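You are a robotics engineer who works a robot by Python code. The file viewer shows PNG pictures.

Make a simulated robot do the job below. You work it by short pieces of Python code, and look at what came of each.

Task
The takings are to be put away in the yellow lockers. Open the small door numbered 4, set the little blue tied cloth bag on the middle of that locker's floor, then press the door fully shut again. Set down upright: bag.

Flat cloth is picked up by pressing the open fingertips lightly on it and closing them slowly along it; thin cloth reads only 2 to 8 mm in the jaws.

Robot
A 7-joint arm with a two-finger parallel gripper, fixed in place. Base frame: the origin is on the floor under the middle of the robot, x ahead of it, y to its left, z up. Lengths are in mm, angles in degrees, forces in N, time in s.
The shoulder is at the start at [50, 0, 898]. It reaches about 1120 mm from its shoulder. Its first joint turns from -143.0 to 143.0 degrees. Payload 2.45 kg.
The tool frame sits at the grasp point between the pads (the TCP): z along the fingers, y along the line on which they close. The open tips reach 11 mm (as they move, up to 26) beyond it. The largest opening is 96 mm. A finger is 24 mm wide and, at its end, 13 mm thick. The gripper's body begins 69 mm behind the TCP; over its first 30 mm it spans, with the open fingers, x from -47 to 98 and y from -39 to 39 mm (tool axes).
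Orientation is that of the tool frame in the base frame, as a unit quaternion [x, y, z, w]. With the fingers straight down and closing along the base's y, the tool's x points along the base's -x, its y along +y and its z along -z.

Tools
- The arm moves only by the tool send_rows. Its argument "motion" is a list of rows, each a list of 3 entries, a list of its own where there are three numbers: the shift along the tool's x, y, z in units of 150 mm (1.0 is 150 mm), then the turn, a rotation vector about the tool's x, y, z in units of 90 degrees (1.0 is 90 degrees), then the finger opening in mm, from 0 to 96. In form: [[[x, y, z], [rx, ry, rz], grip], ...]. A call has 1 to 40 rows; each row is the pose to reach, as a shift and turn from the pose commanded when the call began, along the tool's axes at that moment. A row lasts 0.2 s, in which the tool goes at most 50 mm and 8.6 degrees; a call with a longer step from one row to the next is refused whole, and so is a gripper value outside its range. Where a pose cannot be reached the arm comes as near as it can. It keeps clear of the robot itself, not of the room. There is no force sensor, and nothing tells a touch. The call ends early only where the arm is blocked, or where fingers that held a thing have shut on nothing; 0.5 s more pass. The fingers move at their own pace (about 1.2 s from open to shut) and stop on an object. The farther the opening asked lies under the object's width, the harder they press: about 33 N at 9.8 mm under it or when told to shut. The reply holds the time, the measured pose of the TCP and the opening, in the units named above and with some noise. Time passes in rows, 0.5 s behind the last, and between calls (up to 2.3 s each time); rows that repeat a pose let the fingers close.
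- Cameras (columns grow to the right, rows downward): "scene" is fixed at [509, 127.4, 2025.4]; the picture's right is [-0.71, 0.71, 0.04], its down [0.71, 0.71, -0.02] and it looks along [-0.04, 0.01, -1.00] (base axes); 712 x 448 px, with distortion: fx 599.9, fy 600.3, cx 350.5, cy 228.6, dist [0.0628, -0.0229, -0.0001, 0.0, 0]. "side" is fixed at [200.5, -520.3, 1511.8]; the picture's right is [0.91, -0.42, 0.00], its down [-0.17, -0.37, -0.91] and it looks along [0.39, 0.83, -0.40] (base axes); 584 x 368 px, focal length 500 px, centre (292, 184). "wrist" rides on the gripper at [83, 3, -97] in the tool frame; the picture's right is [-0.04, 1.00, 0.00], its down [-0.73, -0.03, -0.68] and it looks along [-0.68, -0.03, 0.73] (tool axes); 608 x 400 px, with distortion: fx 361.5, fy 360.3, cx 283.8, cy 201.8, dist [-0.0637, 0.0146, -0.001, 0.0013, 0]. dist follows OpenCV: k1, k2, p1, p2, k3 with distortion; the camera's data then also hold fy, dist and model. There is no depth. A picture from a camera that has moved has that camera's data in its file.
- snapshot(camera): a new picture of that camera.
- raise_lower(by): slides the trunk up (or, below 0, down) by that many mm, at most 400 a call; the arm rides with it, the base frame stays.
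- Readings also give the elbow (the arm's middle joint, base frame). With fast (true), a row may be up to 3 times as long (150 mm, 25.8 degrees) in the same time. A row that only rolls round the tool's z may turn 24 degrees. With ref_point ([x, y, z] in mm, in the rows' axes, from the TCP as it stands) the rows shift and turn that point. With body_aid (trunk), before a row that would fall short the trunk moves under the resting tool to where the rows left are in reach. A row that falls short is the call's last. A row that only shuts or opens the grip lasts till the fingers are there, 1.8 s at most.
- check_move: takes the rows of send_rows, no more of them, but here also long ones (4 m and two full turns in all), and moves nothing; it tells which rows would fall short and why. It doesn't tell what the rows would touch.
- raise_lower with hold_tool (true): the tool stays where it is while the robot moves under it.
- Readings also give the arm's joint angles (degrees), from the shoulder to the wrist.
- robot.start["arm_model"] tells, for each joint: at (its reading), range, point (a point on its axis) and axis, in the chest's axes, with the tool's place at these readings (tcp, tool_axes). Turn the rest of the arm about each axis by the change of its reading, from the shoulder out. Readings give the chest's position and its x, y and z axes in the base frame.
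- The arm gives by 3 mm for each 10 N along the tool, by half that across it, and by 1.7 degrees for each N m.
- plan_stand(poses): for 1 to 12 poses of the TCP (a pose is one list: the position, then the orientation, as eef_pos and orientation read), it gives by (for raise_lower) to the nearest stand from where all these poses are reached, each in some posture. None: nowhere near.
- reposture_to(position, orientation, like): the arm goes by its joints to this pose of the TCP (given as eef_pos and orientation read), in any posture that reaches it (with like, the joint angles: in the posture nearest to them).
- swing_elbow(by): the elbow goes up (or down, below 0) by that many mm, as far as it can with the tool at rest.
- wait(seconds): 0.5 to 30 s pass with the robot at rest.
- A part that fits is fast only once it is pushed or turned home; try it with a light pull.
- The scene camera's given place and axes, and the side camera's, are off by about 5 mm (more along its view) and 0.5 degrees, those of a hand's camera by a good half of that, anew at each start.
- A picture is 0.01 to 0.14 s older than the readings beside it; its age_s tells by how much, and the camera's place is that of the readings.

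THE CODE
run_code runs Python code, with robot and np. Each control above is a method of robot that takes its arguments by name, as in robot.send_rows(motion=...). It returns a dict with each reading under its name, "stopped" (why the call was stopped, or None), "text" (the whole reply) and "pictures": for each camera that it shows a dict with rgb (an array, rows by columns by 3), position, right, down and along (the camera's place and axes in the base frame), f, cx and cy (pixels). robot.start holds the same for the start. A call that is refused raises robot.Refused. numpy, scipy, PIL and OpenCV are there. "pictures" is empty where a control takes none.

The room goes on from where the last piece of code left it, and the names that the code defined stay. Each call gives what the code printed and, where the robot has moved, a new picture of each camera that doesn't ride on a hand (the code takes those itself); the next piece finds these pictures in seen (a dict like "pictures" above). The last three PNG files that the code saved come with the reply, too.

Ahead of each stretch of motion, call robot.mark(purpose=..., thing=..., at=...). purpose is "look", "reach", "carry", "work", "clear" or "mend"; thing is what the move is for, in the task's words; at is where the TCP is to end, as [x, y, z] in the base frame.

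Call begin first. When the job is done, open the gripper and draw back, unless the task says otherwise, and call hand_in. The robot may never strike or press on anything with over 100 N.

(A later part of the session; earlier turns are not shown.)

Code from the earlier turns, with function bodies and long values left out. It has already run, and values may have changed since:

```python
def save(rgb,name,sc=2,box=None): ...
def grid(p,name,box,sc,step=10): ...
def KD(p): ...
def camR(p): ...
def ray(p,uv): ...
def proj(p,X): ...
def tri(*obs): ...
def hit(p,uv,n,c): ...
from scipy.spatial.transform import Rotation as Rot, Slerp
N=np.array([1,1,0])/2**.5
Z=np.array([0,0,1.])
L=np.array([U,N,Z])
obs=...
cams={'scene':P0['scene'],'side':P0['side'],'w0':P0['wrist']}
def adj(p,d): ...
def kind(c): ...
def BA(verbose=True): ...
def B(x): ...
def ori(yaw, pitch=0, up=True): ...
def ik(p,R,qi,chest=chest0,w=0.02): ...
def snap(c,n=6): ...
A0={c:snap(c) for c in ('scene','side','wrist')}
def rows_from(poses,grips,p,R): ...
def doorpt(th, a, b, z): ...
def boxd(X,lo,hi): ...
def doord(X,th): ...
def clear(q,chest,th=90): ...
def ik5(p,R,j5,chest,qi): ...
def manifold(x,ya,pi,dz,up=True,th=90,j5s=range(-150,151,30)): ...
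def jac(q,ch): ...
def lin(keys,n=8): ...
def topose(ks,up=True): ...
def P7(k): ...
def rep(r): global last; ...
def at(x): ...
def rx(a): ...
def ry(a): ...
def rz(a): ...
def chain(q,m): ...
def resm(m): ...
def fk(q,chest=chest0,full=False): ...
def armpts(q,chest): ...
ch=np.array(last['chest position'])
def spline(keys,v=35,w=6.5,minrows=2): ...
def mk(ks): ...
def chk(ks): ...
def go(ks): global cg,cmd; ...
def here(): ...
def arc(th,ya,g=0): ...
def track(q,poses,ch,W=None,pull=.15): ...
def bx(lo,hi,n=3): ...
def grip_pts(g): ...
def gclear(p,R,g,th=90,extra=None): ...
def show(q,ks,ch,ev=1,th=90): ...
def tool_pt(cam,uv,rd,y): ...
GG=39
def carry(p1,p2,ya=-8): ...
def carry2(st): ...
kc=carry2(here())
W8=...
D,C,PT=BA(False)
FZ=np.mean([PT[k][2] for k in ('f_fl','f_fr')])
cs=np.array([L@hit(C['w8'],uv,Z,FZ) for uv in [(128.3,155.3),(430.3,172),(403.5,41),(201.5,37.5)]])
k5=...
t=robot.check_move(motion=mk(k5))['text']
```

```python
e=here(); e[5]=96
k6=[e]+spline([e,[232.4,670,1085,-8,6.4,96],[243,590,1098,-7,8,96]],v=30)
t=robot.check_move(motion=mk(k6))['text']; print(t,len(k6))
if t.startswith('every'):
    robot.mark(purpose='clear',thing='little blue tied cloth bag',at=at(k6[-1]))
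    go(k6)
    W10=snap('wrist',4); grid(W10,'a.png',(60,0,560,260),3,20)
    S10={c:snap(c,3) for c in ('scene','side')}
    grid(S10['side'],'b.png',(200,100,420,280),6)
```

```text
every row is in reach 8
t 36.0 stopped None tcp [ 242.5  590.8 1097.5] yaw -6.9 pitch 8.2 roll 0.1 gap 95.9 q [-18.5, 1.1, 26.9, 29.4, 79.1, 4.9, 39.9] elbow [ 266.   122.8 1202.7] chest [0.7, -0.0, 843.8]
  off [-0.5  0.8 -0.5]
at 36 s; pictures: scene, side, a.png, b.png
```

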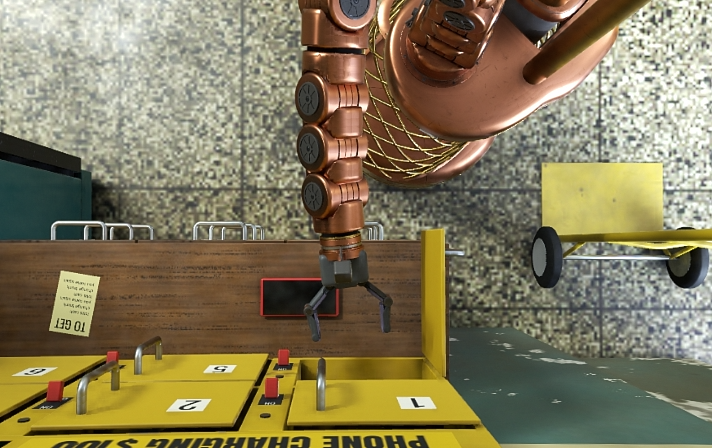

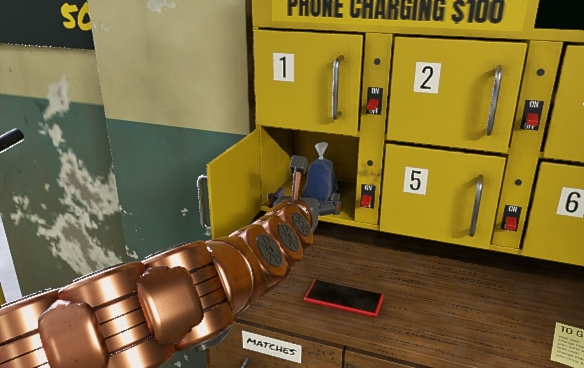

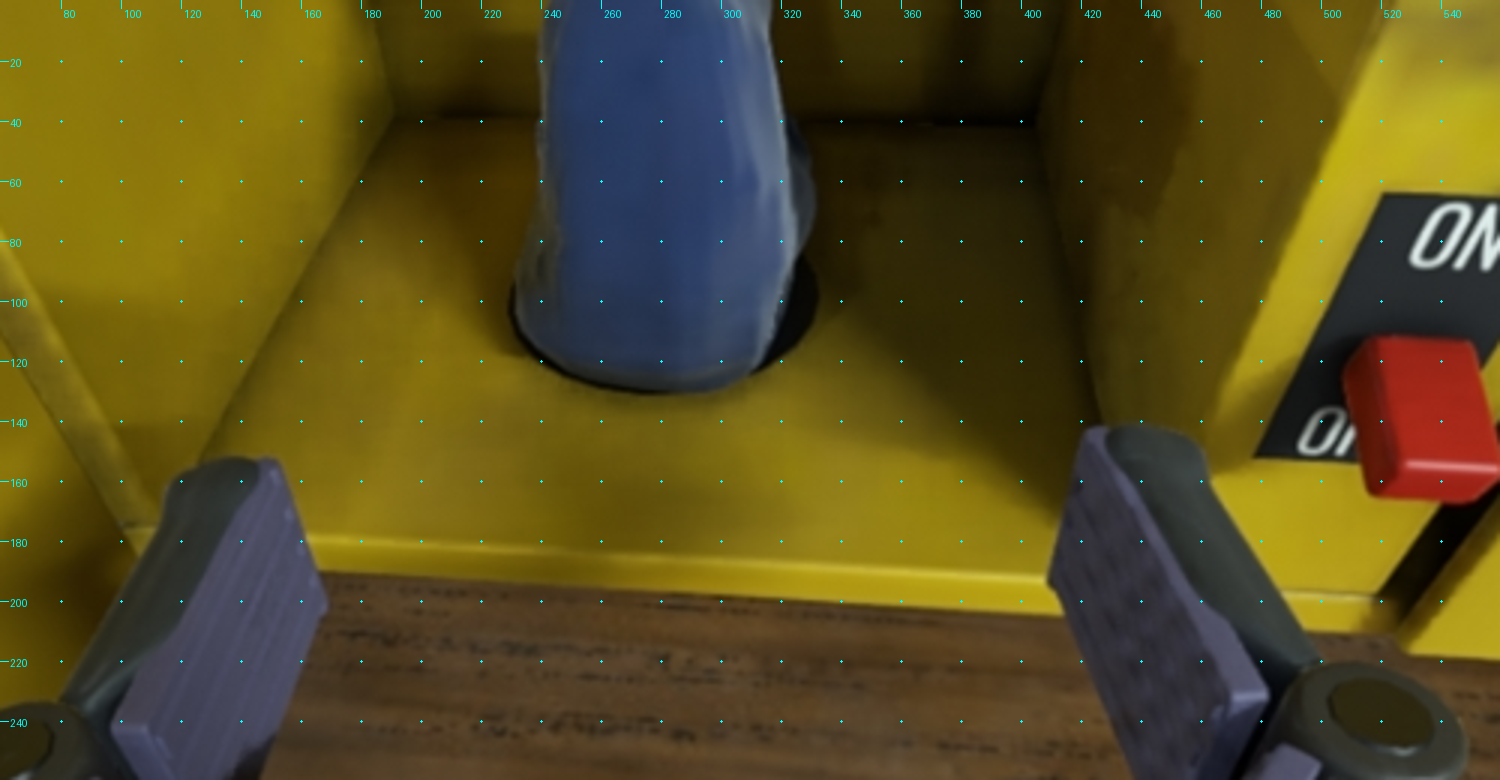

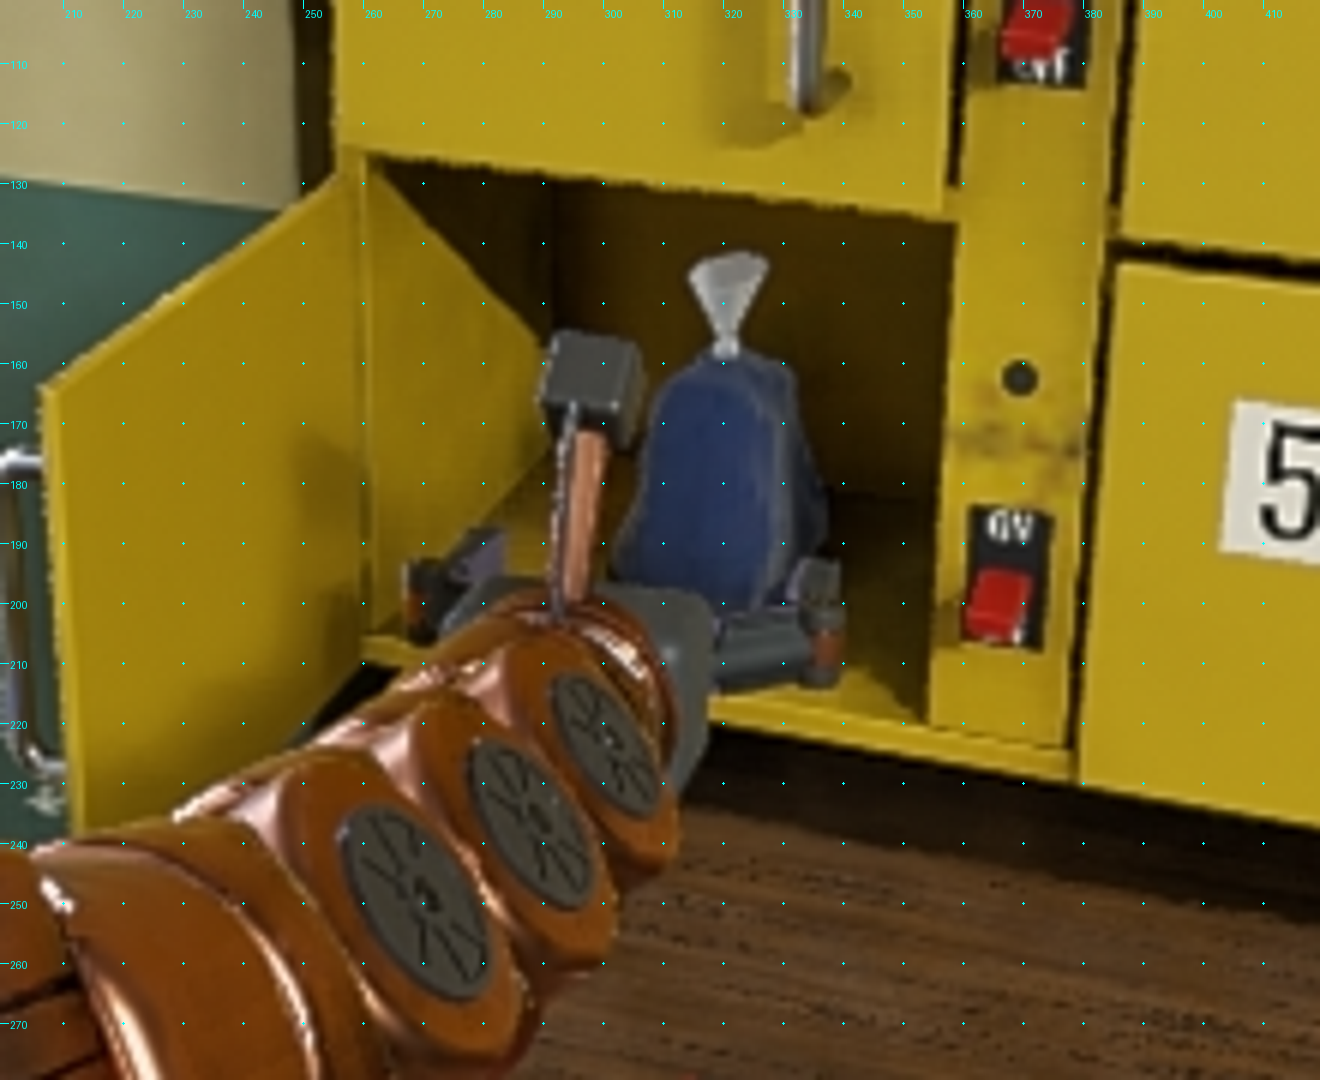

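```python
HIN=np.array([116.8,642.2])
TIP=bx((-11,-12,23.5),(11,12,23.5),2)
def push(th,ya,pi,gap=0.,a=136,zt=1183):
    R=L@ori(ya,pi); t=np.radians(th); e_=np.array([np.cos(t),-np.sin(t),0]); o=np.array([-np.sin(t),-np.cos(t),0])
    X=TIP@R.T; c=X.mean(0)
    p=np.r_[HIN,0]+e_*(a-c@e_)+o*(gap-(X@o).min()); p[2]=zt-c[2]
    return np.r_[p,ya,pi,0]
def pk(th,gap=0): return push(th,th*.58,12+th/90*10,gap)
st=pk(90,18); print(st,pk(90),pk(0))
def handle_clear(k,th):
    p,R=topose([k])[0]; H=np.array([doorpt(th,168.7,33,z) for z in np.linspace(1065,1158,12)]+[doorpt(th,168.7,b,1165) for b in np.linspace(0,27,8)])
    X=(H@L-p)@R; return round(min(boxd(X,(-12,-14,-20),(12,14,25)),boxd(X,(-14,-20,-35),(14,20,-17)),boxd(X,(-12,-30,-75),(12,30,-35)),boxd(X,(-47,-39,-120),(26,39,-75)))-4.5)
sp=np.array([2,4]+[6]*11+[5,4,3,2]); ths=90-np.cumsum(sp)/sp.sum()*90
k8=[pk(90,8),pk(90)]+[pk(t) for t in ths]
for pm in (12,18,24):
    k7=spline([here(),[218,530,1185,8,pm,35],[150,500,1246,30,max(pm,18),0],[88,492,1240,47,22,0],st],v=34,w=6)
    print(pm,len(k7)); chk(k7+k8)
    if pm==18: qq=show(last['joint angles'],k7,ch); print([handle_clear(k,90) for k in k7])
print([handle_clear(pk(t),t) for t in ths])
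show(qq,k8,ch,ev=3,th=0)
```

```text
[  71.   492.8 1191.8   52.2   22.     0. ] [  89.   492.8 1191.8   52.2   22.     0. ] [ 252.8  616.9 1187.9    0.    12.     0. ]
12 13
every row is in reach
18 13
would fall short: row 8, 9, 10, 11, 12, 13, 14, 15, 16, 17, 18, 19, 20, 21 (row 8: the arm would meet the robot's body; short by 19.0 mm and 5.0 degrees; another posture of the arm reaches the last pose; with body_aid the robot looks for a place from which the rows are in reach)
   [ 242  581 1111   -5   10   87] [-17   0  23  30  83   5  44] 0.1 (132, 217) [('sw4', 47), ('lockR', 49), ('door', 63)]
   [ 237  563 1134   -2   13   70] [-14  -1  15  30  82   6  60] 0.0 (121, 248) [('door', 65), ('lockR', 69), ('sw4', 70)]
   [ 229  545 1161    3   17   50] [-12  -3   6  30  80   8  80] 0.0 (104, 281) [('door', 64), ('lockTop', 85), ('h1', 89)]
   [ 218  530 1184    8   18   35] [-12  -4  -1  29  79   9  95] 0.0 (86, 308) [('door', 46), ('h1', 83), ('lockTop', 85)]
   [ 204  520 1206   13   18   22] [-13  -6  -7  29  79   9 109] 0.2 (72, 330) [('door', 26), ('h1', 86), ('lockTop', 90)]
   [ 186  511 1227   19   18   10] [-13  -7 -15  28  76  10 127] 0.0 (68, 352) [('door', 18), ('lockTop', 99), ('h1', 101)]
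   [ 165  504 1242   26   18    2] [-13  -8 -22  27  72  12 146] 0.0 (75, 367) [('door', 19), ('lockTop', 107), ('h1', 121)]
   [ 145  499 1246   32   18    0] [-12  -9 -28  26  69  13 162] 0.0 (82, 371) [('door', 29), ('lockTop', 112), ('wallL', 127)]
   [ 122  495 1245   38   20    0] [  0 -13 -36  23  80  19 171] 0.0 (97, 372) [('door', 17), ('lockTop', 116), ('wallL', 128)]
   [ 100  493 1243   44   21    0] [ 33 -20 -35  20 100  29 172] 13.6 (124, 386) [('door', 14), ('lockTop', 120), ('wallL', 131)]
   [  84  492 1236   48   22    0] [ 43 -23 -35  21 107  32 171] 13.1 (131, 375) [('door', 11), ('lockTop', 123), ('wallL', 132)]
   [  74  492 1209   51   22    0] [ 46 -24 -34  21 107  34 170] 32.4 (129, 367) [('door', 10), ('lockTop', 125), ('wallL', 131)]
   [  71  493 1192   52   22    0] [ 47 -24 -33  21 105  35 172] 41.2 (129, 362) [('door', 13), ('lockTop', 127), ('wallL', 132)]
[91, 79, 65, 51, 41, 47, 59, 65, 66, 57, 50, 26, 13]
24 14
would fall short: row 9, 10, 11, 12, 13, 14, 15, 16, 17, 18, 19, 20, 21, 22 (row 9: the arm would meet the robot's body; short by 20.0 mm and 6.0 degrees; another posture of the arm reaches the last pose; with body_aid the robot looks for a place from which the rows are in reach)
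[12, 12, 12, 12, 12, 12, 12, 13, 13, 14, 14, 15, 15, 15, 15, 15, 15]
   [  81  493 1192   52   22    0] [ 50 -24 -32  21 106  35 170] 43.2 (244, 358) [('door', 121), ('lockTop', 125), ('wallL', 130)]
   [ 105  491 1192   49   21    0] [ 59 -24 -29  21 107  36 169] 49.0 (235, 337) [('door', 120), ('lockTop', 124), ('wallL', 129)]
   [ 153  498 1191   38   19    0] [ 67 -24 -31  24 124  39 156] 56.5 (228, 289) [('door', 112), ('lockTop', 116), ('wallL', 126)]
   [ 196  519 1190   27   17    0] [ 73 -24 -34  23 140  39 154] 69.5 (200, 248) [('door', 90), ('lockTop', 94), ('h1', 103)]
   [ 229  554 1189   16   15    0] [ 85 -24 -33  22 154  39 155] 90.1 (161, 209) [('door', 56), ('lockTop', 61), ('h1', 67)]
   [ 248  594 1188    5   13    0] [ 92 -24 -32  21 163  39 154] 104.6 (132, 191) [('door', 17), ('lockTop', 27), ('h1', 51)]
   [ 253  617 1188    0   12    0] [ 28  -5 -36  24 146  27 105] 0.0 (131, 299) [('door', 0), ('lockTop', 20), ('h1', 42)]
at 36 s; pictures: scene, side
```

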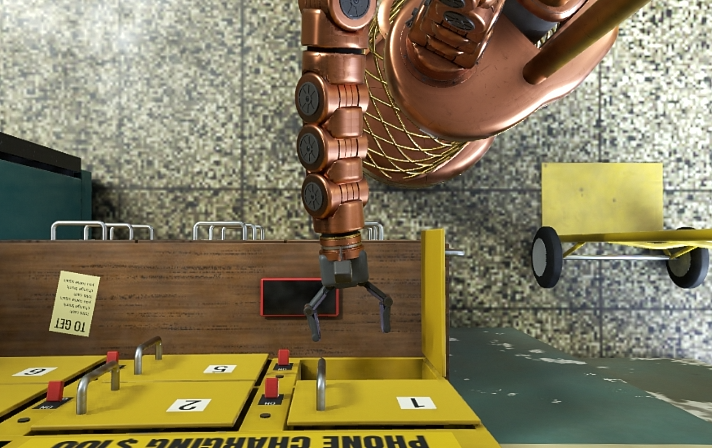

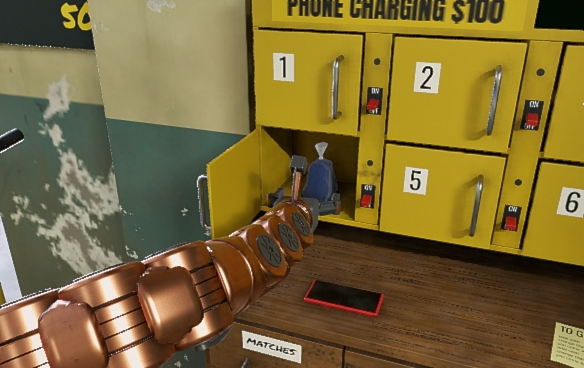

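```python
def pk(th,gap=0): return push(th,8+th*.5,12+th/90*7,gap,a=132,zt=1182)
st=pk(90,18)
def over(y1,p1,p2): return spline([here(),[226,535,1180,y1,p1,35],[155,503,1248,38,p2,0],[86,496,1243,49,17,0],st],v=34,w=6)
k8=[pk(90,8),pk(90)]+[pk(t) for t in ths]
for y1,p1,p2 in ((12,8,12),(20,8,12),(20,12,14),(25,10,12),(25,14,14),(20,5,10)):
    k7=over(y1,p1,p2)
    for pull in (0,.1):
        o=track(last['joint angles'],topose(k7+k8),ch,pull=pull); Q=np.array([q for q,_ in o])
        print(y1,p1,p2,pull,'err',round(max(e for _,e in o),1),'j3',np.round(Q[::3,2]).astype(int),'j5',np.round(Q[::3,4]).astype(int),'j6',np.round(Q[::3,5]).astype(int),'maxstep',np.abs(np.diff(Q,axis=0)).max(0))
    chk(k7+k8)
```

```text
12 8 12 0 err 0.2 j3 [31 36 27 18 19 20 22 26 30 32 32] j5 [81 47 56 71 74 72 66 60 56 59 69] j6 [  2 -11 -25 -36 -39 -38 -34 -27 -20 -13 -10] maxstep [13.4  2.4  5.3  2.  27.7  5.3 22.8]
12 8 12 0.1 err 0.2 j3 [ 28   5 -13 -21 -22 -17 -13  -9  -8  -7  -4] j5 [ 87 139 163 163 157 145 132 118 109 111 106] j6 [  3   6  -2 -16 -19 -19 -13  -7   1   7   8] maxstep [ 5.4  1.8  8.9  2.5 26.2  5.6 12.7]
every row is in reach
20 8 12 0 err 0.2 j3 [ 33   3 -13 -21 -24 -23 -20 -15  -7   3  12] j5 [ 82 143 163 164 164 163 159 153 145 133 123] j6 [  1   8   0 -16 -19 -17 -11  -4   0   2   1] maxstep [ 9.6  1.7 19.4  2.5 33.   7.8  9.6]
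20 8 12 0.1 err 0.2 j3 [ 29   4 -13 -21 -22 -17 -13  -9  -8  -7  -4] j5 [ 89 145 163 163 157 145 132 118 109 111 106] j6 [  3   8   0 -16 -19 -19 -13  -7   1   7   8] maxstep [ 5.4  1.5  9.3  2.4 28.6  5.6 12.1]
every row is in reach
20 12 14 0 err 0.2 j3 [ 31   5 -10 -21 -24 -23 -20 -15  -7   3  12] j5 [ 82 138 159 164 164 163 159 153 145 133 123] j6 [  2   6  -2 -16 -19 -17 -11  -4   0   2   1] maxstep [ 7.3  1.6 15.4  2.1 30.3  5.5  7.6]
20 12 14 0.1 err 0.2 j3 [ 28   5 -10 -21 -22 -17 -13  -9  -8  -7  -4] j5 [ 88 139 160 163 157 146 132 119 110 111 106] j6 [  3   6  -2 -16 -19 -19 -13  -7   1   7   8] maxstep [ 5.4  1.5  8.5  2.1 26.3  5.  10.8]
every row is in reach
25 10 12 0 err 0.2 j3 [36 35 29 18 16 18 19 23 27 30 30] j5 [81 36 51 69 78 76 72 65 59 59 67] j6 [  0 -11 -21 -32 -37 -37 -34 -28 -21 -15 -10] maxstep [13.1  1.9  3.7  2.  48.   3.9 50.1]
25 10 12 0.1 err 0.2 j3 [ 31   4 -12 -20 -22 -19 -14 -10  -7  -8  -5] j5 [ 94 150 164 163 159 149 136 122 111 112 108] j6 [  2   8   2 -10 -19 -19 -15  -9  -2   6   8] maxstep [ 5.5  1.3 10.2  2.5 30.5  5.6 12.5]
every row is in reach
25 14 14 0 err 0.2 j3 [ 33   3  -9 -19 -24 -24 -22 -17 -10   0  10] j5 [ 82 139 156 164 164 163 161 156 148 138 126] j6 [  1   6   0 -11 -19 -18 -13  -6  -1   2   1] maxstep [ 9.1  1.5 20.1  2.2 32.7  7.4  6.3]
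25 14 14 0.1 err 0.2 j3 [ 29   4  -9 -19 -22 -19 -14 -10  -8  -8  -4] j5 [ 90 142 160 164 160 149 137 123 111 112 108] j6 [  2   6   0 -11 -19 -19 -15  -9  -2   5   8] maxstep [ 5.4  1.3 10.3  2.2 28.6  5.1 10. ]
every row is in reach
20 5 10 0 err 0.3 j3 [36 33 21 12 12 13 16 20 24 26 25] j5 [84 25 57 82 87 85 78 69 63 65 75] j6 [  0 -10 -20 -32 -35 -34 -30 -23 -17 -10  -6] maxstep [15.4  1.8  4.5  2.2 67.1  4.7 68.9]
20 5 10 0.1 err 0.2 j3 [ 31   5 -16 -21 -22 -17 -13  -9  -8  -7  -4] j5 [ 92 151 164 163 156 145 132 118 109 111 106] j6 [  2   9   1 -16 -19 -19 -13  -7   1   7   9] maxstep [ 5.5  1.6  9.9  2.6 29.9  5.9 19.2]
every row is in reach
at 36 s; pictures: scene, side
```

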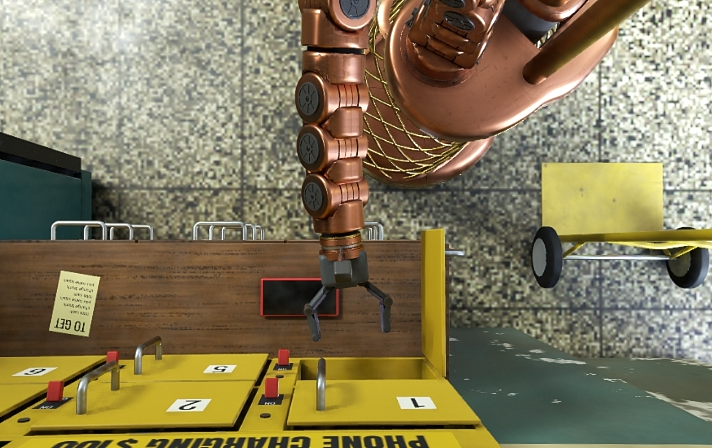

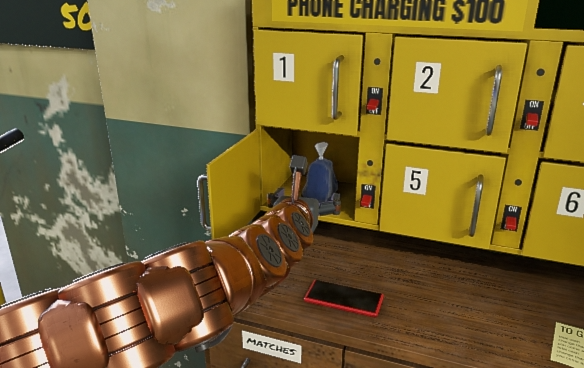

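```python
st=pk(90,22)
k7=spline([here(),[230,540,1190,14,9,35],[165,506,1262,35,13,0],[82,497,1254,48,17,0],st],v=28,w=5)
qq=show(last['joint angles'],k7,ch); print([handle_clear(k,90) for k in k7]); print([handle_clear(pk(t),t) for t in ths]); print(len(k7)+len(k8)); chk(k7+k8)
```

```text
[ 243  585 1107   -5    8   89] [-19   0  27  30  86   4  34] 0.2 (133, 211) [('sw4', 43), ('lockR', 45), ('door', 63)]
   [ 242  575 1125   -1    8   76] [-17  -1  24  31 108   4  20] 0.2 (124, 229) [('sw4', 55), ('lockR', 58), ('door', 66)]
   [ 239  563 1147    4    8   62] [-16  -2  15  31 122   6  22] 0.0 (112, 251) [('door', 68), ('lockR', 73), ('sw4', 76)]
   [ 235  552 1168    8    9   48] [-16  -3   9  31 130   6  27] 0.0 (98, 272) [('door', 59), ('lockTop', 72), ('h1', 79)]
   [ 231  542 1187   13    9   37] [-18  -4   4  31 137   5  32] 0.0 (86, 292) [('door', 46), ('h1', 70), ('lockTop', 71)]
   [ 224  532 1206   18    9   26] [-21  -5  -1  31 143   4  37] 0.0 (73, 314) [('door', 32), ('h1', 68), ('lockTop', 76)]
   [ 212  524 1228   23   10   16] [-25  -6  -4  30 148   1  41] 0.0 (66, 337) [('door', 21), ('h1', 75), ('lockTop', 85)]
   [ 195  516 1247   28   11    7] [-29  -6  -8  29 152  -2  44] 0.0 (69, 358) [('door', 22), ('h1', 92), ('lockTop', 94)]
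   [ 177  509 1260   32   12    1] [-33  -6 -11  28 154  -6  48] 0.0 (78, 373) [('door', 23), ('lockTop', 102), ('h1', 110)]
   [ 157  504 1262   37   13    0] [-37  -6 -14  26 155  -9  54] 0.0 (85, 377) [('door', 30), ('lockTop', 107), ('wallL', 128)]
   [ 126  501 1260   41   15    0] [-42  -5 -16  25 154 -13  60] 0.1 (102, 378) [('door', 36), ('lockTop', 112), ('wallL', 127)]
   [  96  498 1257   46   16    0] [-47  -4 -18  24 153 -17  65] 0.1 (125, 378) [('door', 30), ('lockTop', 115), ('wallL', 130)]
   [  80  497 1252   49   17    0] [-50  -3 -17  23 151 -19  69] 0.1 (138, 376) [('door', 27), ('lockTop', 119), ('wallL', 133)]
   [  71  497 1231   51   18    0] [-53  -2 -18  23 149 -21  74] 0.1 (137, 359) [('door', 19), ('lockTop', 121), ('wallL', 130)]
   [  68  497 1204   52   19    0] [-57  -2 -18  24 146 -21  79] 0.0 (134, 334) [('door', 17), ('lockTop', 122), ('wallL', 129)]
   [  67  497 1190   53   19    0] [-59  -1 -17  25 143 -21  83] 0.0 (132, 321) [('door', 17), ('lockTop', 124), ('wallL', 129)]
[93, 84, 73, 62, 52, 41, 37, 48, 62, 67, 75, 75, 68, 48, 26, 16]
[12, 12, 12, 13, 13, 14, 15, 16, 17, 18, 18, 19, 19, 19, 19, 19, 19]
35
every row is in reach
at 36 s; pictures: scene, side
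```

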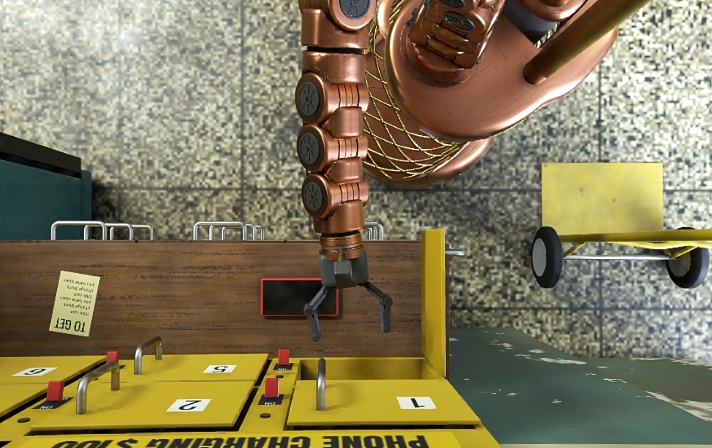

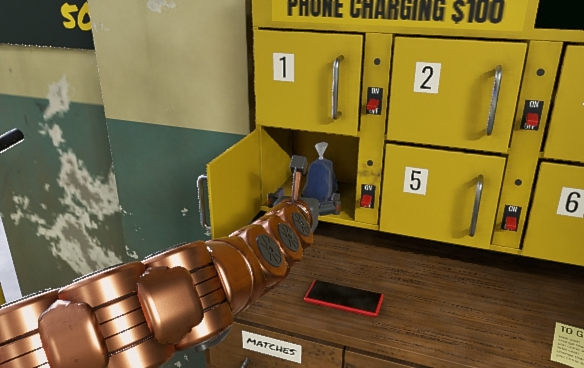

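```python
k7=spline([here(),[238,535,1198,13,9,35],[170,500,1270,34,13,0],[82,497,1256,48,17,0],st],v=30,w=5.5)
print([gclear(*topose([k])[0],k[5])[0] for k in k7])
t=robot.check_move(motion=mk(k7+k8))['text']; print(t,len(k7))
if t.startswith('every'):
    robot.mark(purpose='reach',thing='outer face of the small door numbered 4',at=at(k7[-1]))
    go(k7)
    W11=snap('wrist',3); grid(W11,'a.png',(0,0,608,400),2.5,20)
    S11={c:snap(c,3) for c in ('scene','side')}
    grid(S11['side'],'b.png',(130,90,400,270),6); grid(S11['scene'],'c.png',(380,180,580,400),5)
```

```text
[('sw4', 44), ('sw4', 59), ('door', 72), ('door', 63), ('door', 52), ('door', 38), ('door', 37), ('door', 31), ('door', 37), ('door', 45), ('door', 36), ('door', 29), ('door', 19), ('door', 17), ('door', 17)]
every row is in reach 15
t 39.5 stopped None tcp [  67.1  495.9 1189.3] yaw 53.0 pitch 18.8 roll -0.1 gap 0.1 q [-89.7, -1.9, 8.7, 25.8, 92.7, -32.9, 100.2] elbow [   4.1  163.8 1317.8] chest [0.7, 0.1, 844.8]
  off [ 0.1 -0.9 -0.4]
at 39 s; pictures: scene, side, a.png, b.png, c.png
```

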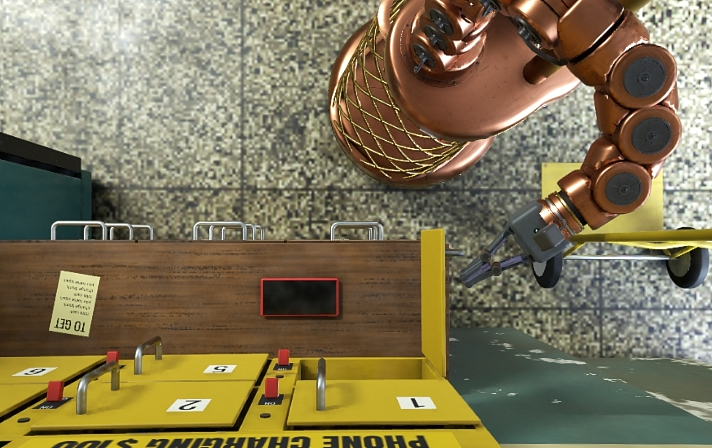

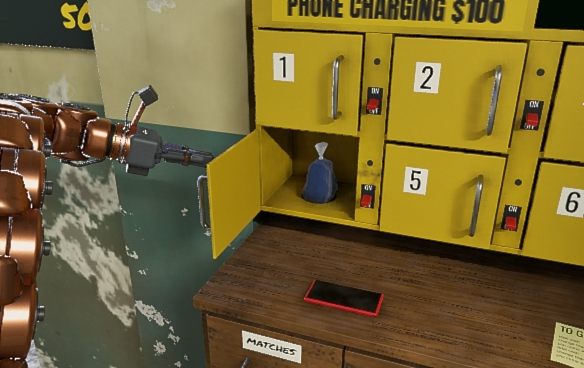

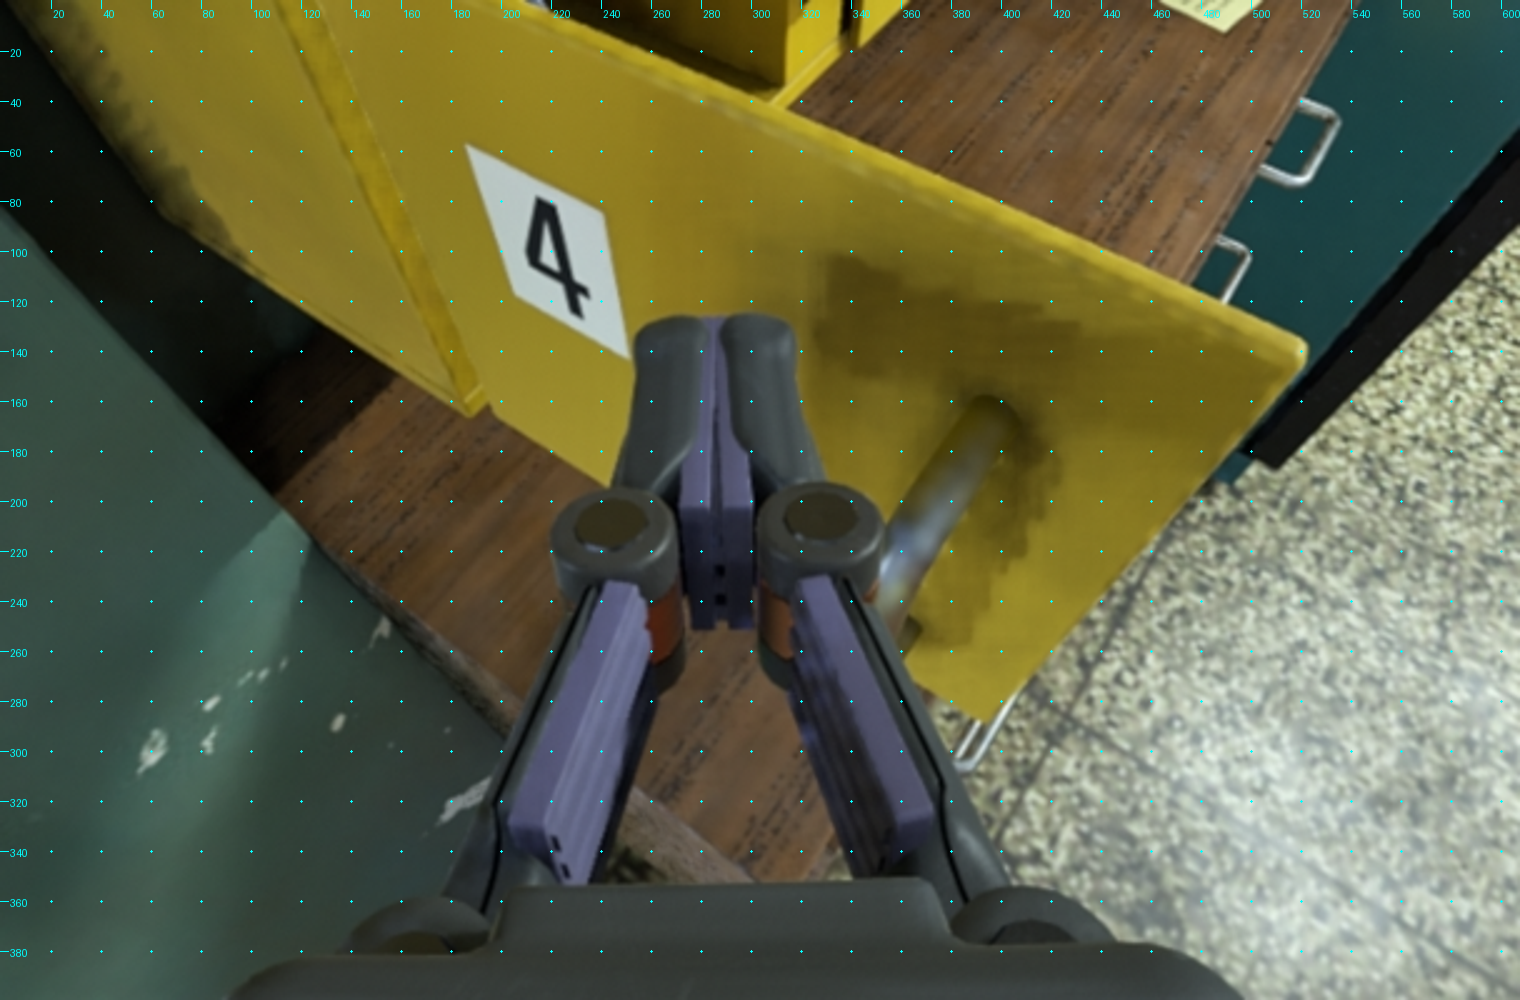

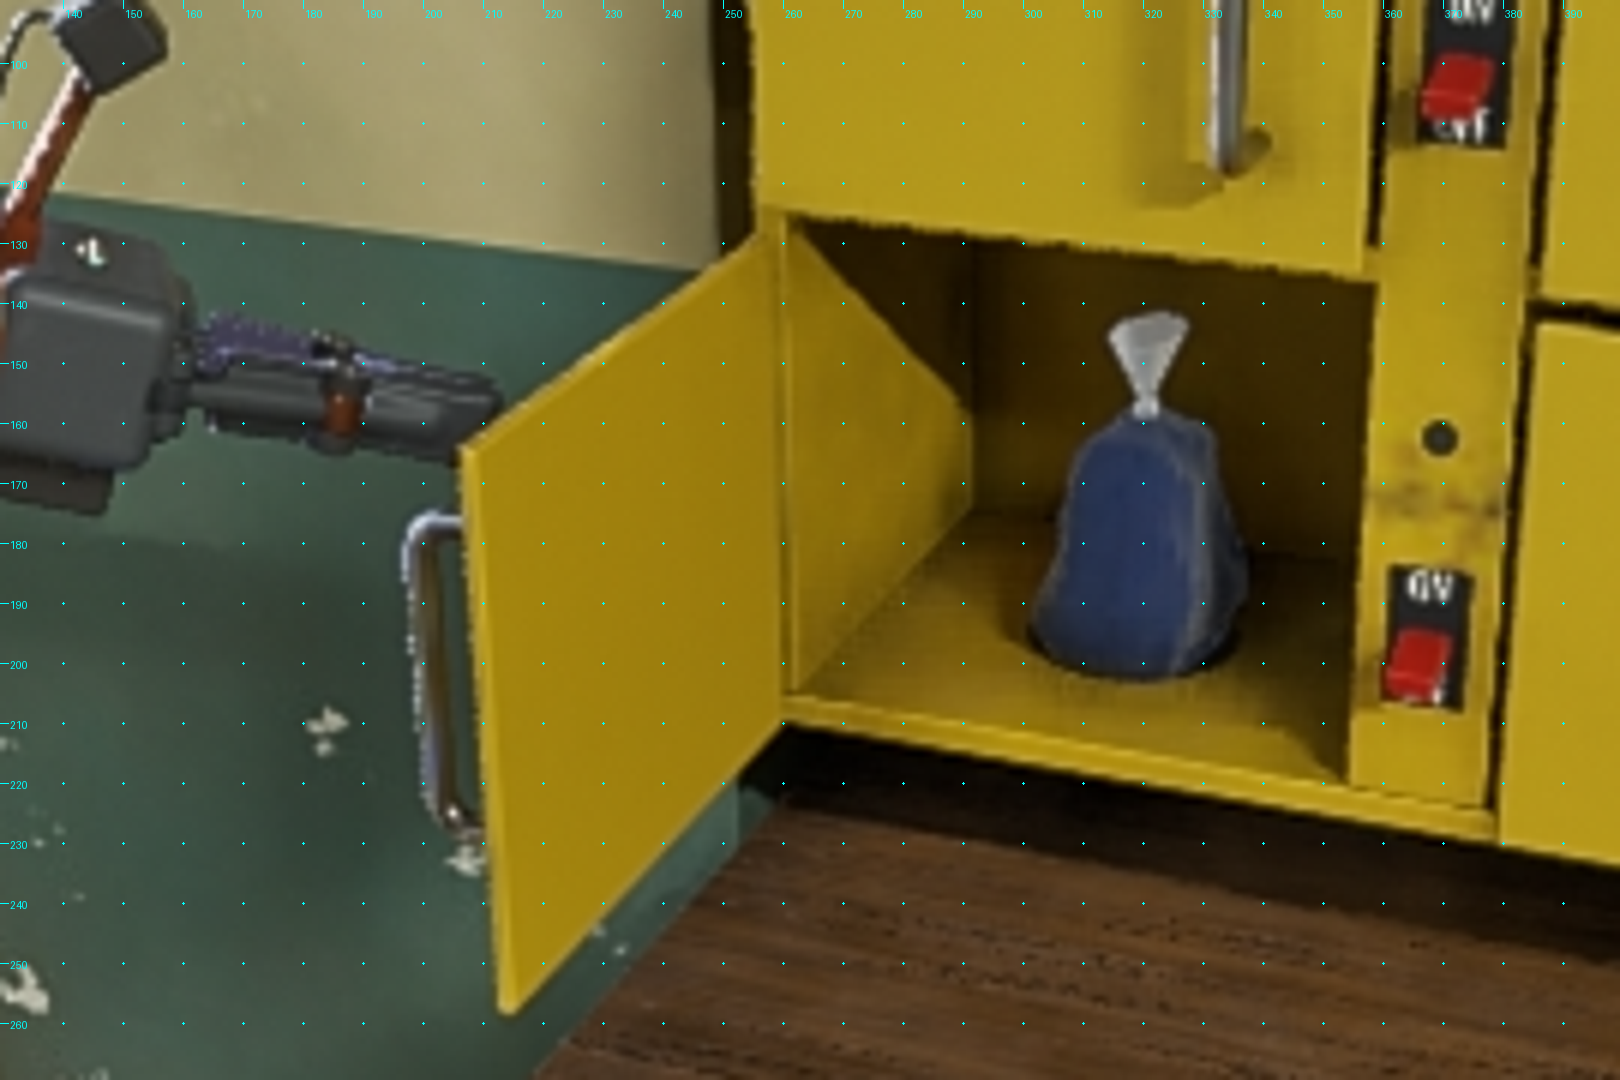

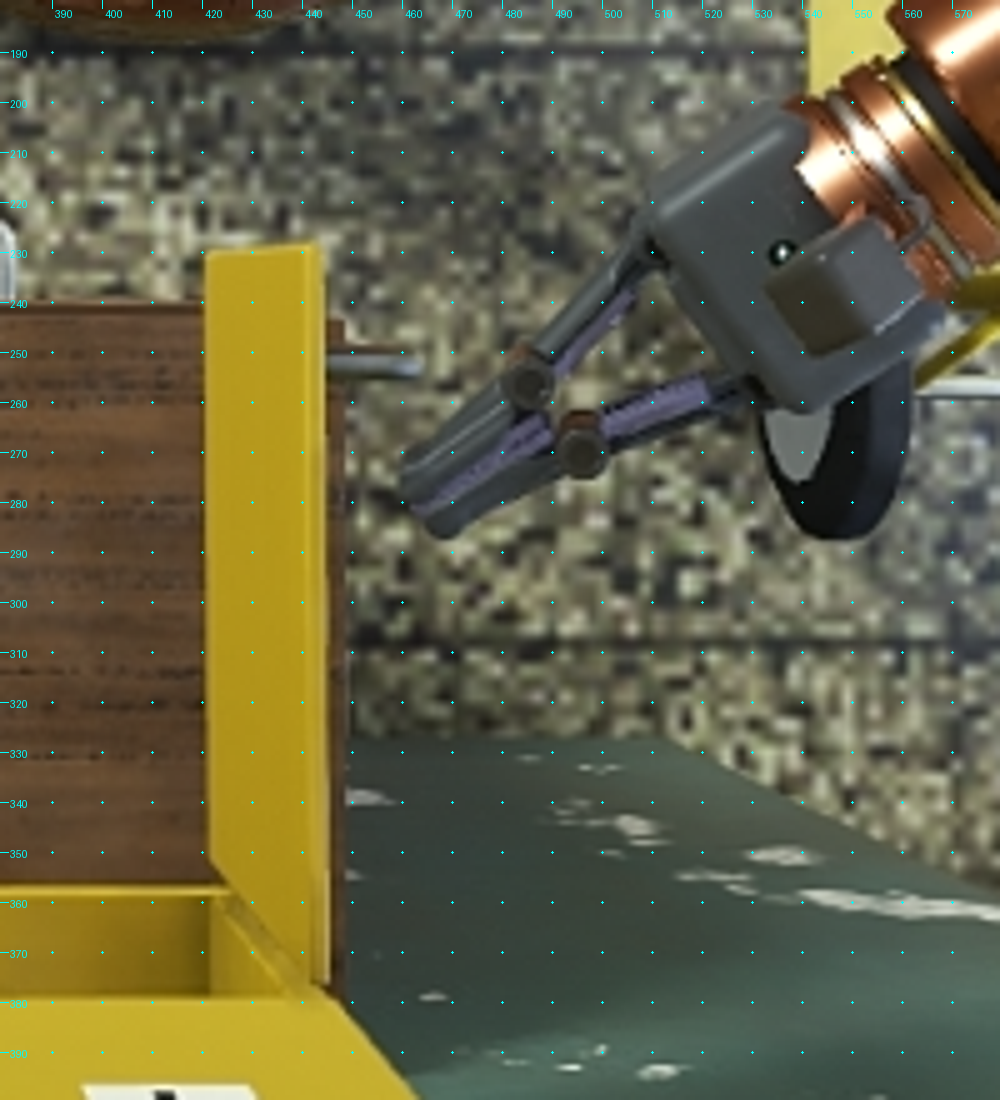

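```python
p=np.array(last['eef_pos']); R=Rot.from_quat(last['orientation']).as_matrix()
print('tip',R.T@(hit(adj(W11,D[2]),(300,124.5),R[:,0],R[:,0]@p+11)-p))
k8=[pk(90,14),pk(90,5)]+[pk(t) for t in ths]+[pk(0,-4),pk(0,-7)]
t=robot.check_move(motion=mk(k8))['text']; print(t,len(k8))
if t.startswith('every'):
    robot.mark(purpose='work',thing='press the small door numbered 4 fully shut',at=at(pk(0,-2)))
    go(k8)
    W12=snap('wrist',3); grid(W12,'a.png',(0,0,608,400),2.5,20)
    S12={c:snap(c,4) for c in ('scene','side')}
    grid(S12['side'],'b.png',(240,90,400,250),7); grid(S12['scene'],'c.png',(250,320,500,448),7)
```

```text
tip [11.   3.7 25.6]
every row is in reach 21
t 43.8 stopped None tcp [ 245.9  615.3 1186.2] yaw 7.7 pitch 12.3 roll -0.0 gap 0.1 q [-28.4, -0.2, 13.2, 26.3, 78.3, 0.7, 74.2] elbow [ 174.   149.  1291.8] chest [-1.0, 0.3, 842.6]
  off [ 0.3 -7.2 -0.7]
at 44 s; pictures: scene, side, a.png, b.png, c.png
```

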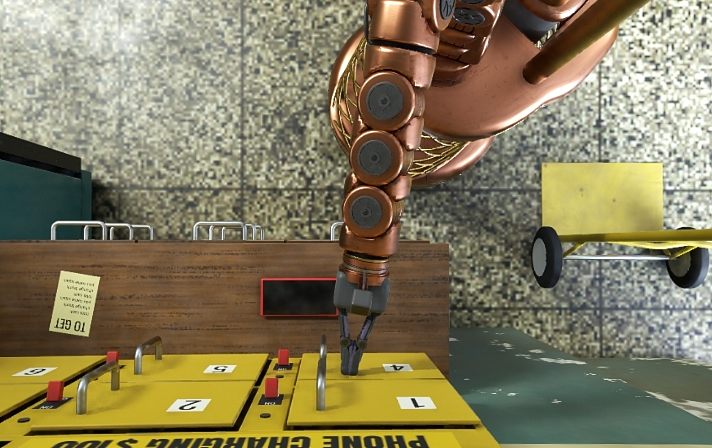

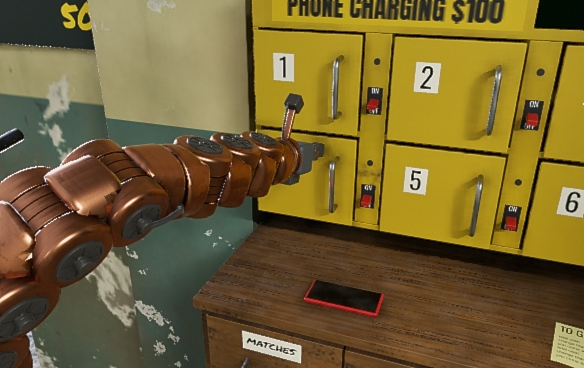

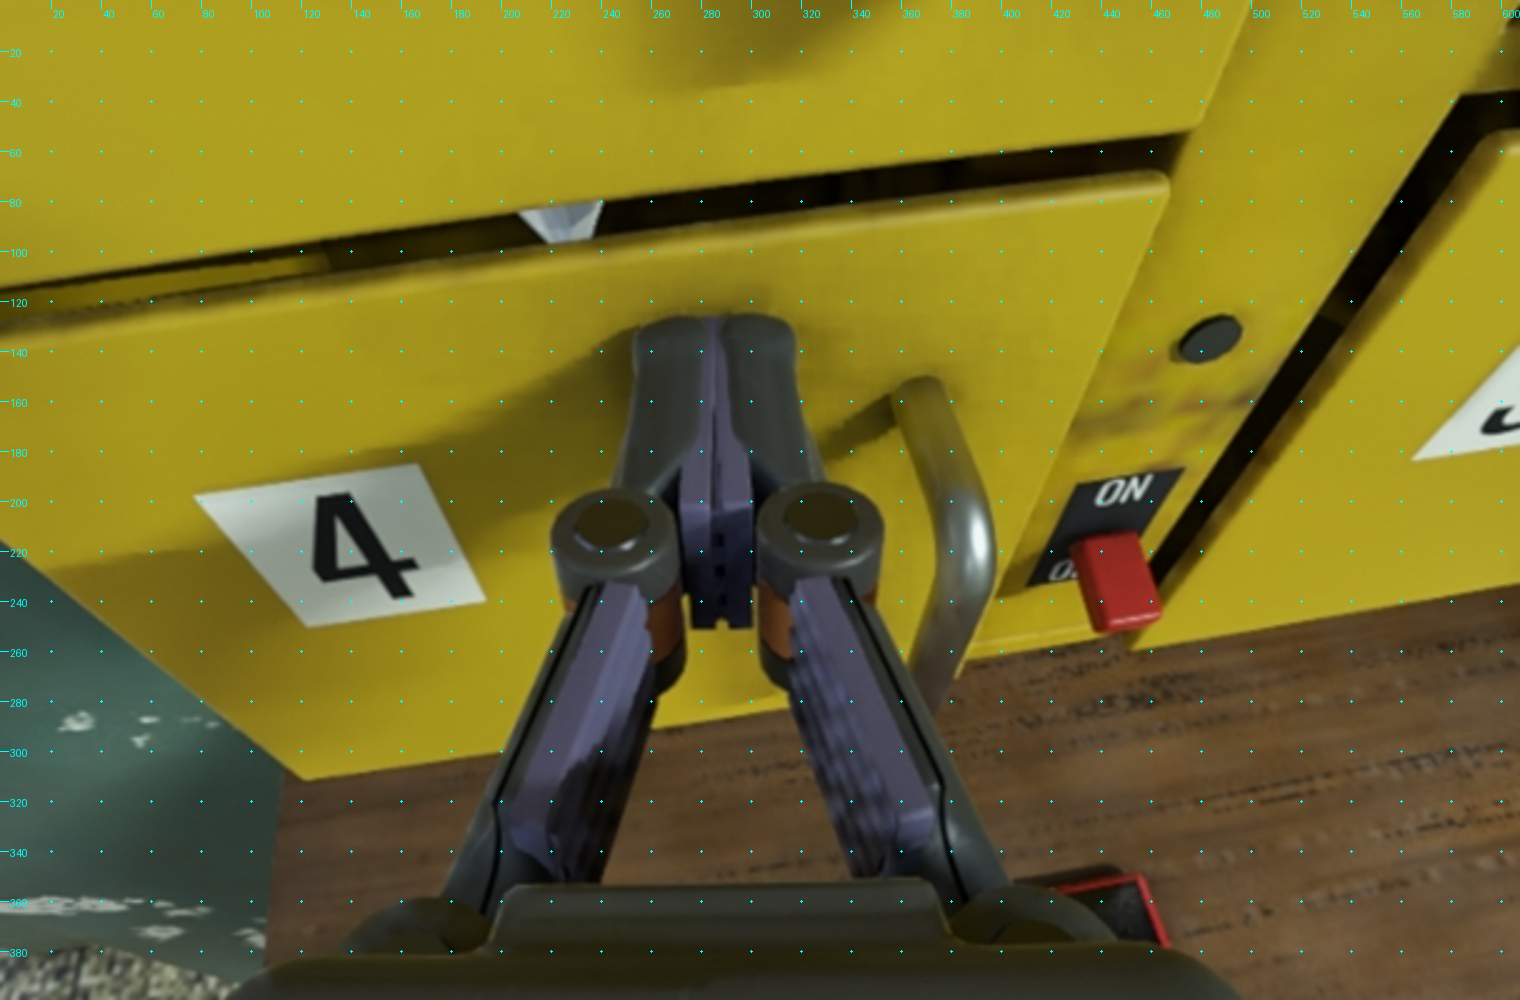

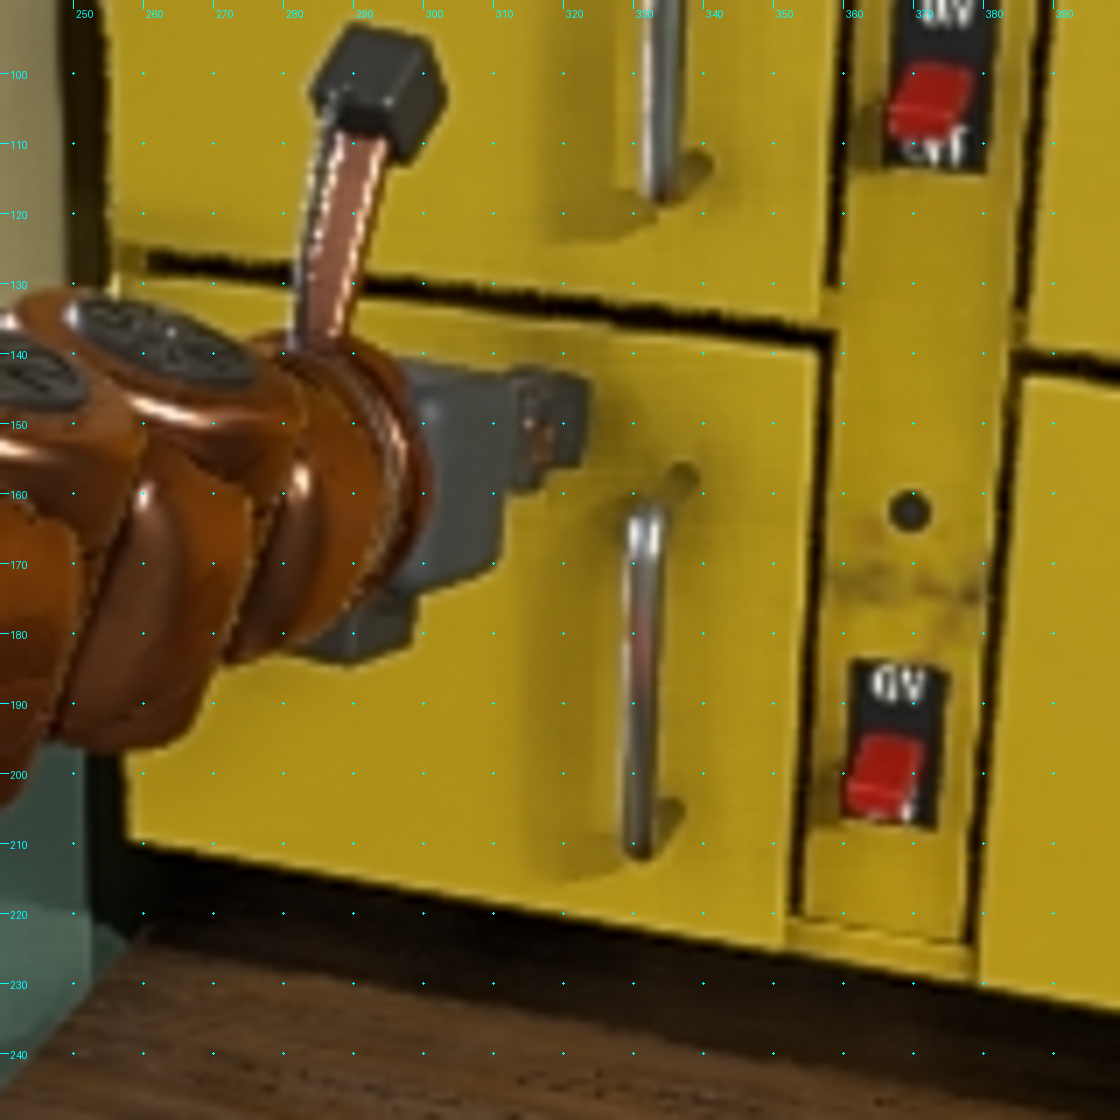

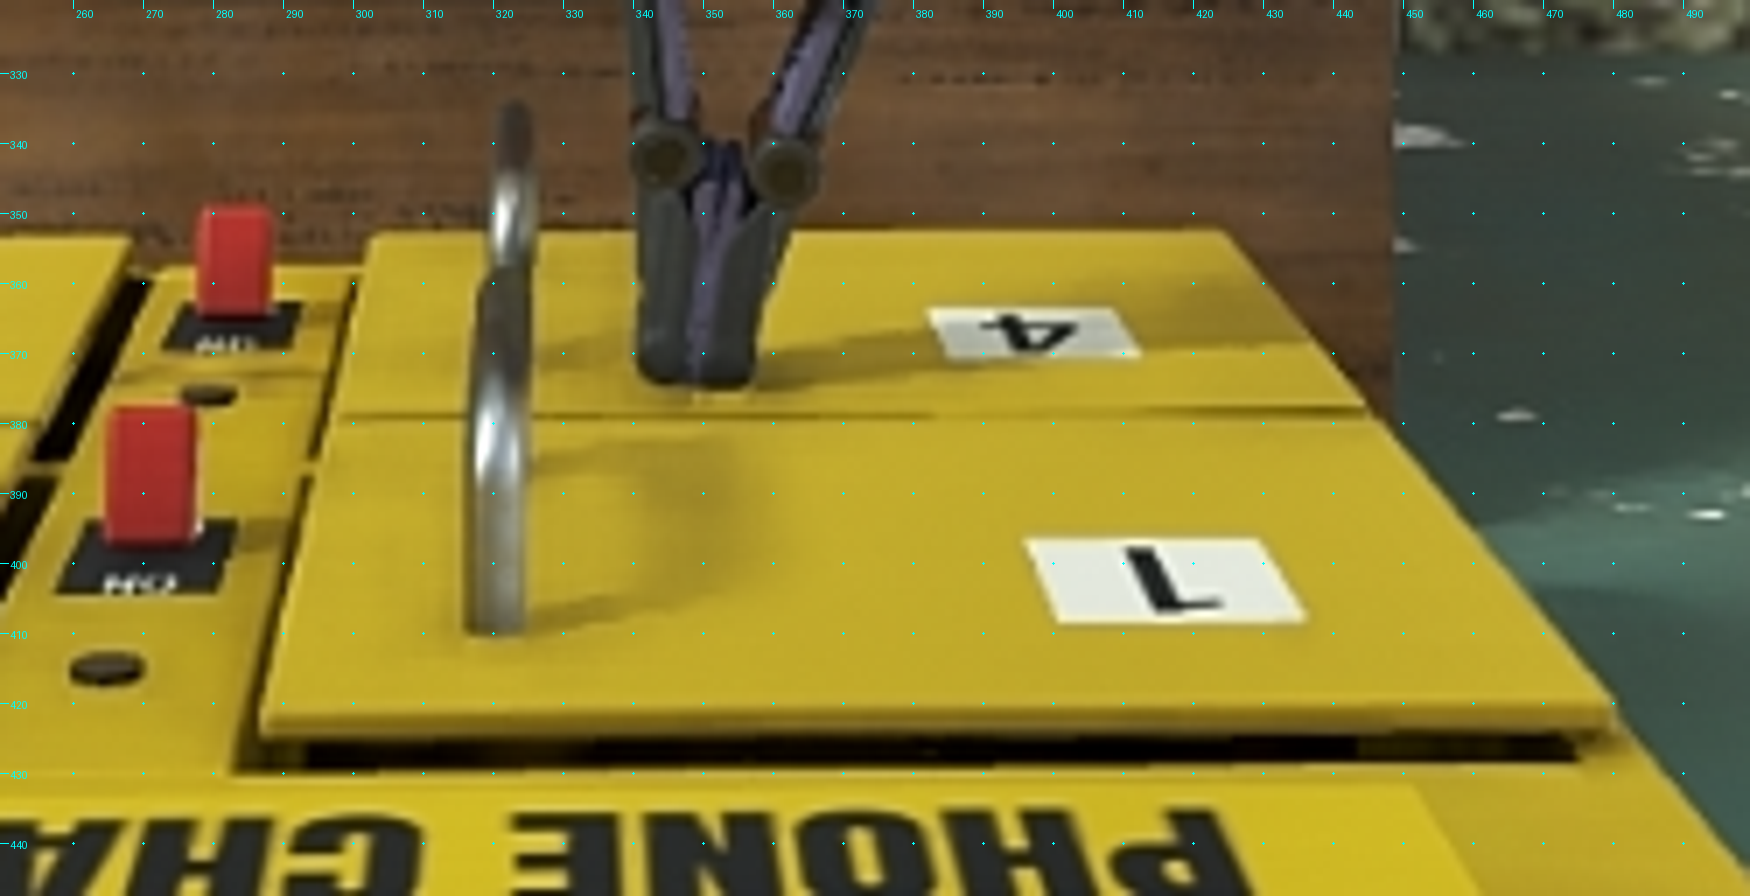

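```python
k9=spline([here(),[240,580,1196,8,13,8],[230,505,1210,8,15,96]],v=24)
t=robot.check_move(motion=mk(k9))['text']; print(t,len(k9))
if t.startswith('every'):
    robot.mark(purpose='clear',thing='small door numbered 4',at=at(k9[-1]))
    go(k9)
    W13=snap('wrist',3); grid(W13,'a.png',(0,0,608,400),2,20)
    S13={c:snap(c,6) for c in ('scene','side')}
    def edge(img,x0,x1):
        v=np.asarray(img,float)[344:361,x0:x1,1].mean(1); v=(v-v[:3].mean())/(v[-3:].mean()-v[:3].mean()); i=np.argmax(v>.5); return round(344+i-1+(.5-v[i-1])/(v[i]-v[i-1]),2)
    print('door 4 free end',edge(A0['scene']['rgb'],305,316),edge(S13['scene']['rgb'],305,316),'door 5',edge(A0['scene']['rgb'],230,255),edge(S13['scene']['rgb'],230,255))
    save(np.vstack([A0['scene']['rgb'][215:448,:500],S13['scene']['rgb'][215:448,:500]]),'b.png',2.5)
```

```text
every row is in reach 7
t 45.7 stopped None tcp [ 230.7  505.2 1209. ] yaw 8.3 pitch 15.0 roll -0.0 gap 75.8 q [-7.9, -5.3, 1.0, 29.3, 76.6, 9.1, 95.0] elbow [  73.5   73.7 1321.6] chest [0.1, 1.0, 841.9]
  off [ 0.7  0.2 -1. ]
door 4 free end 352.71 352.73 door 5 353.49 353.49
at 46 s; pictures: scene, side, a.png, b.png
```

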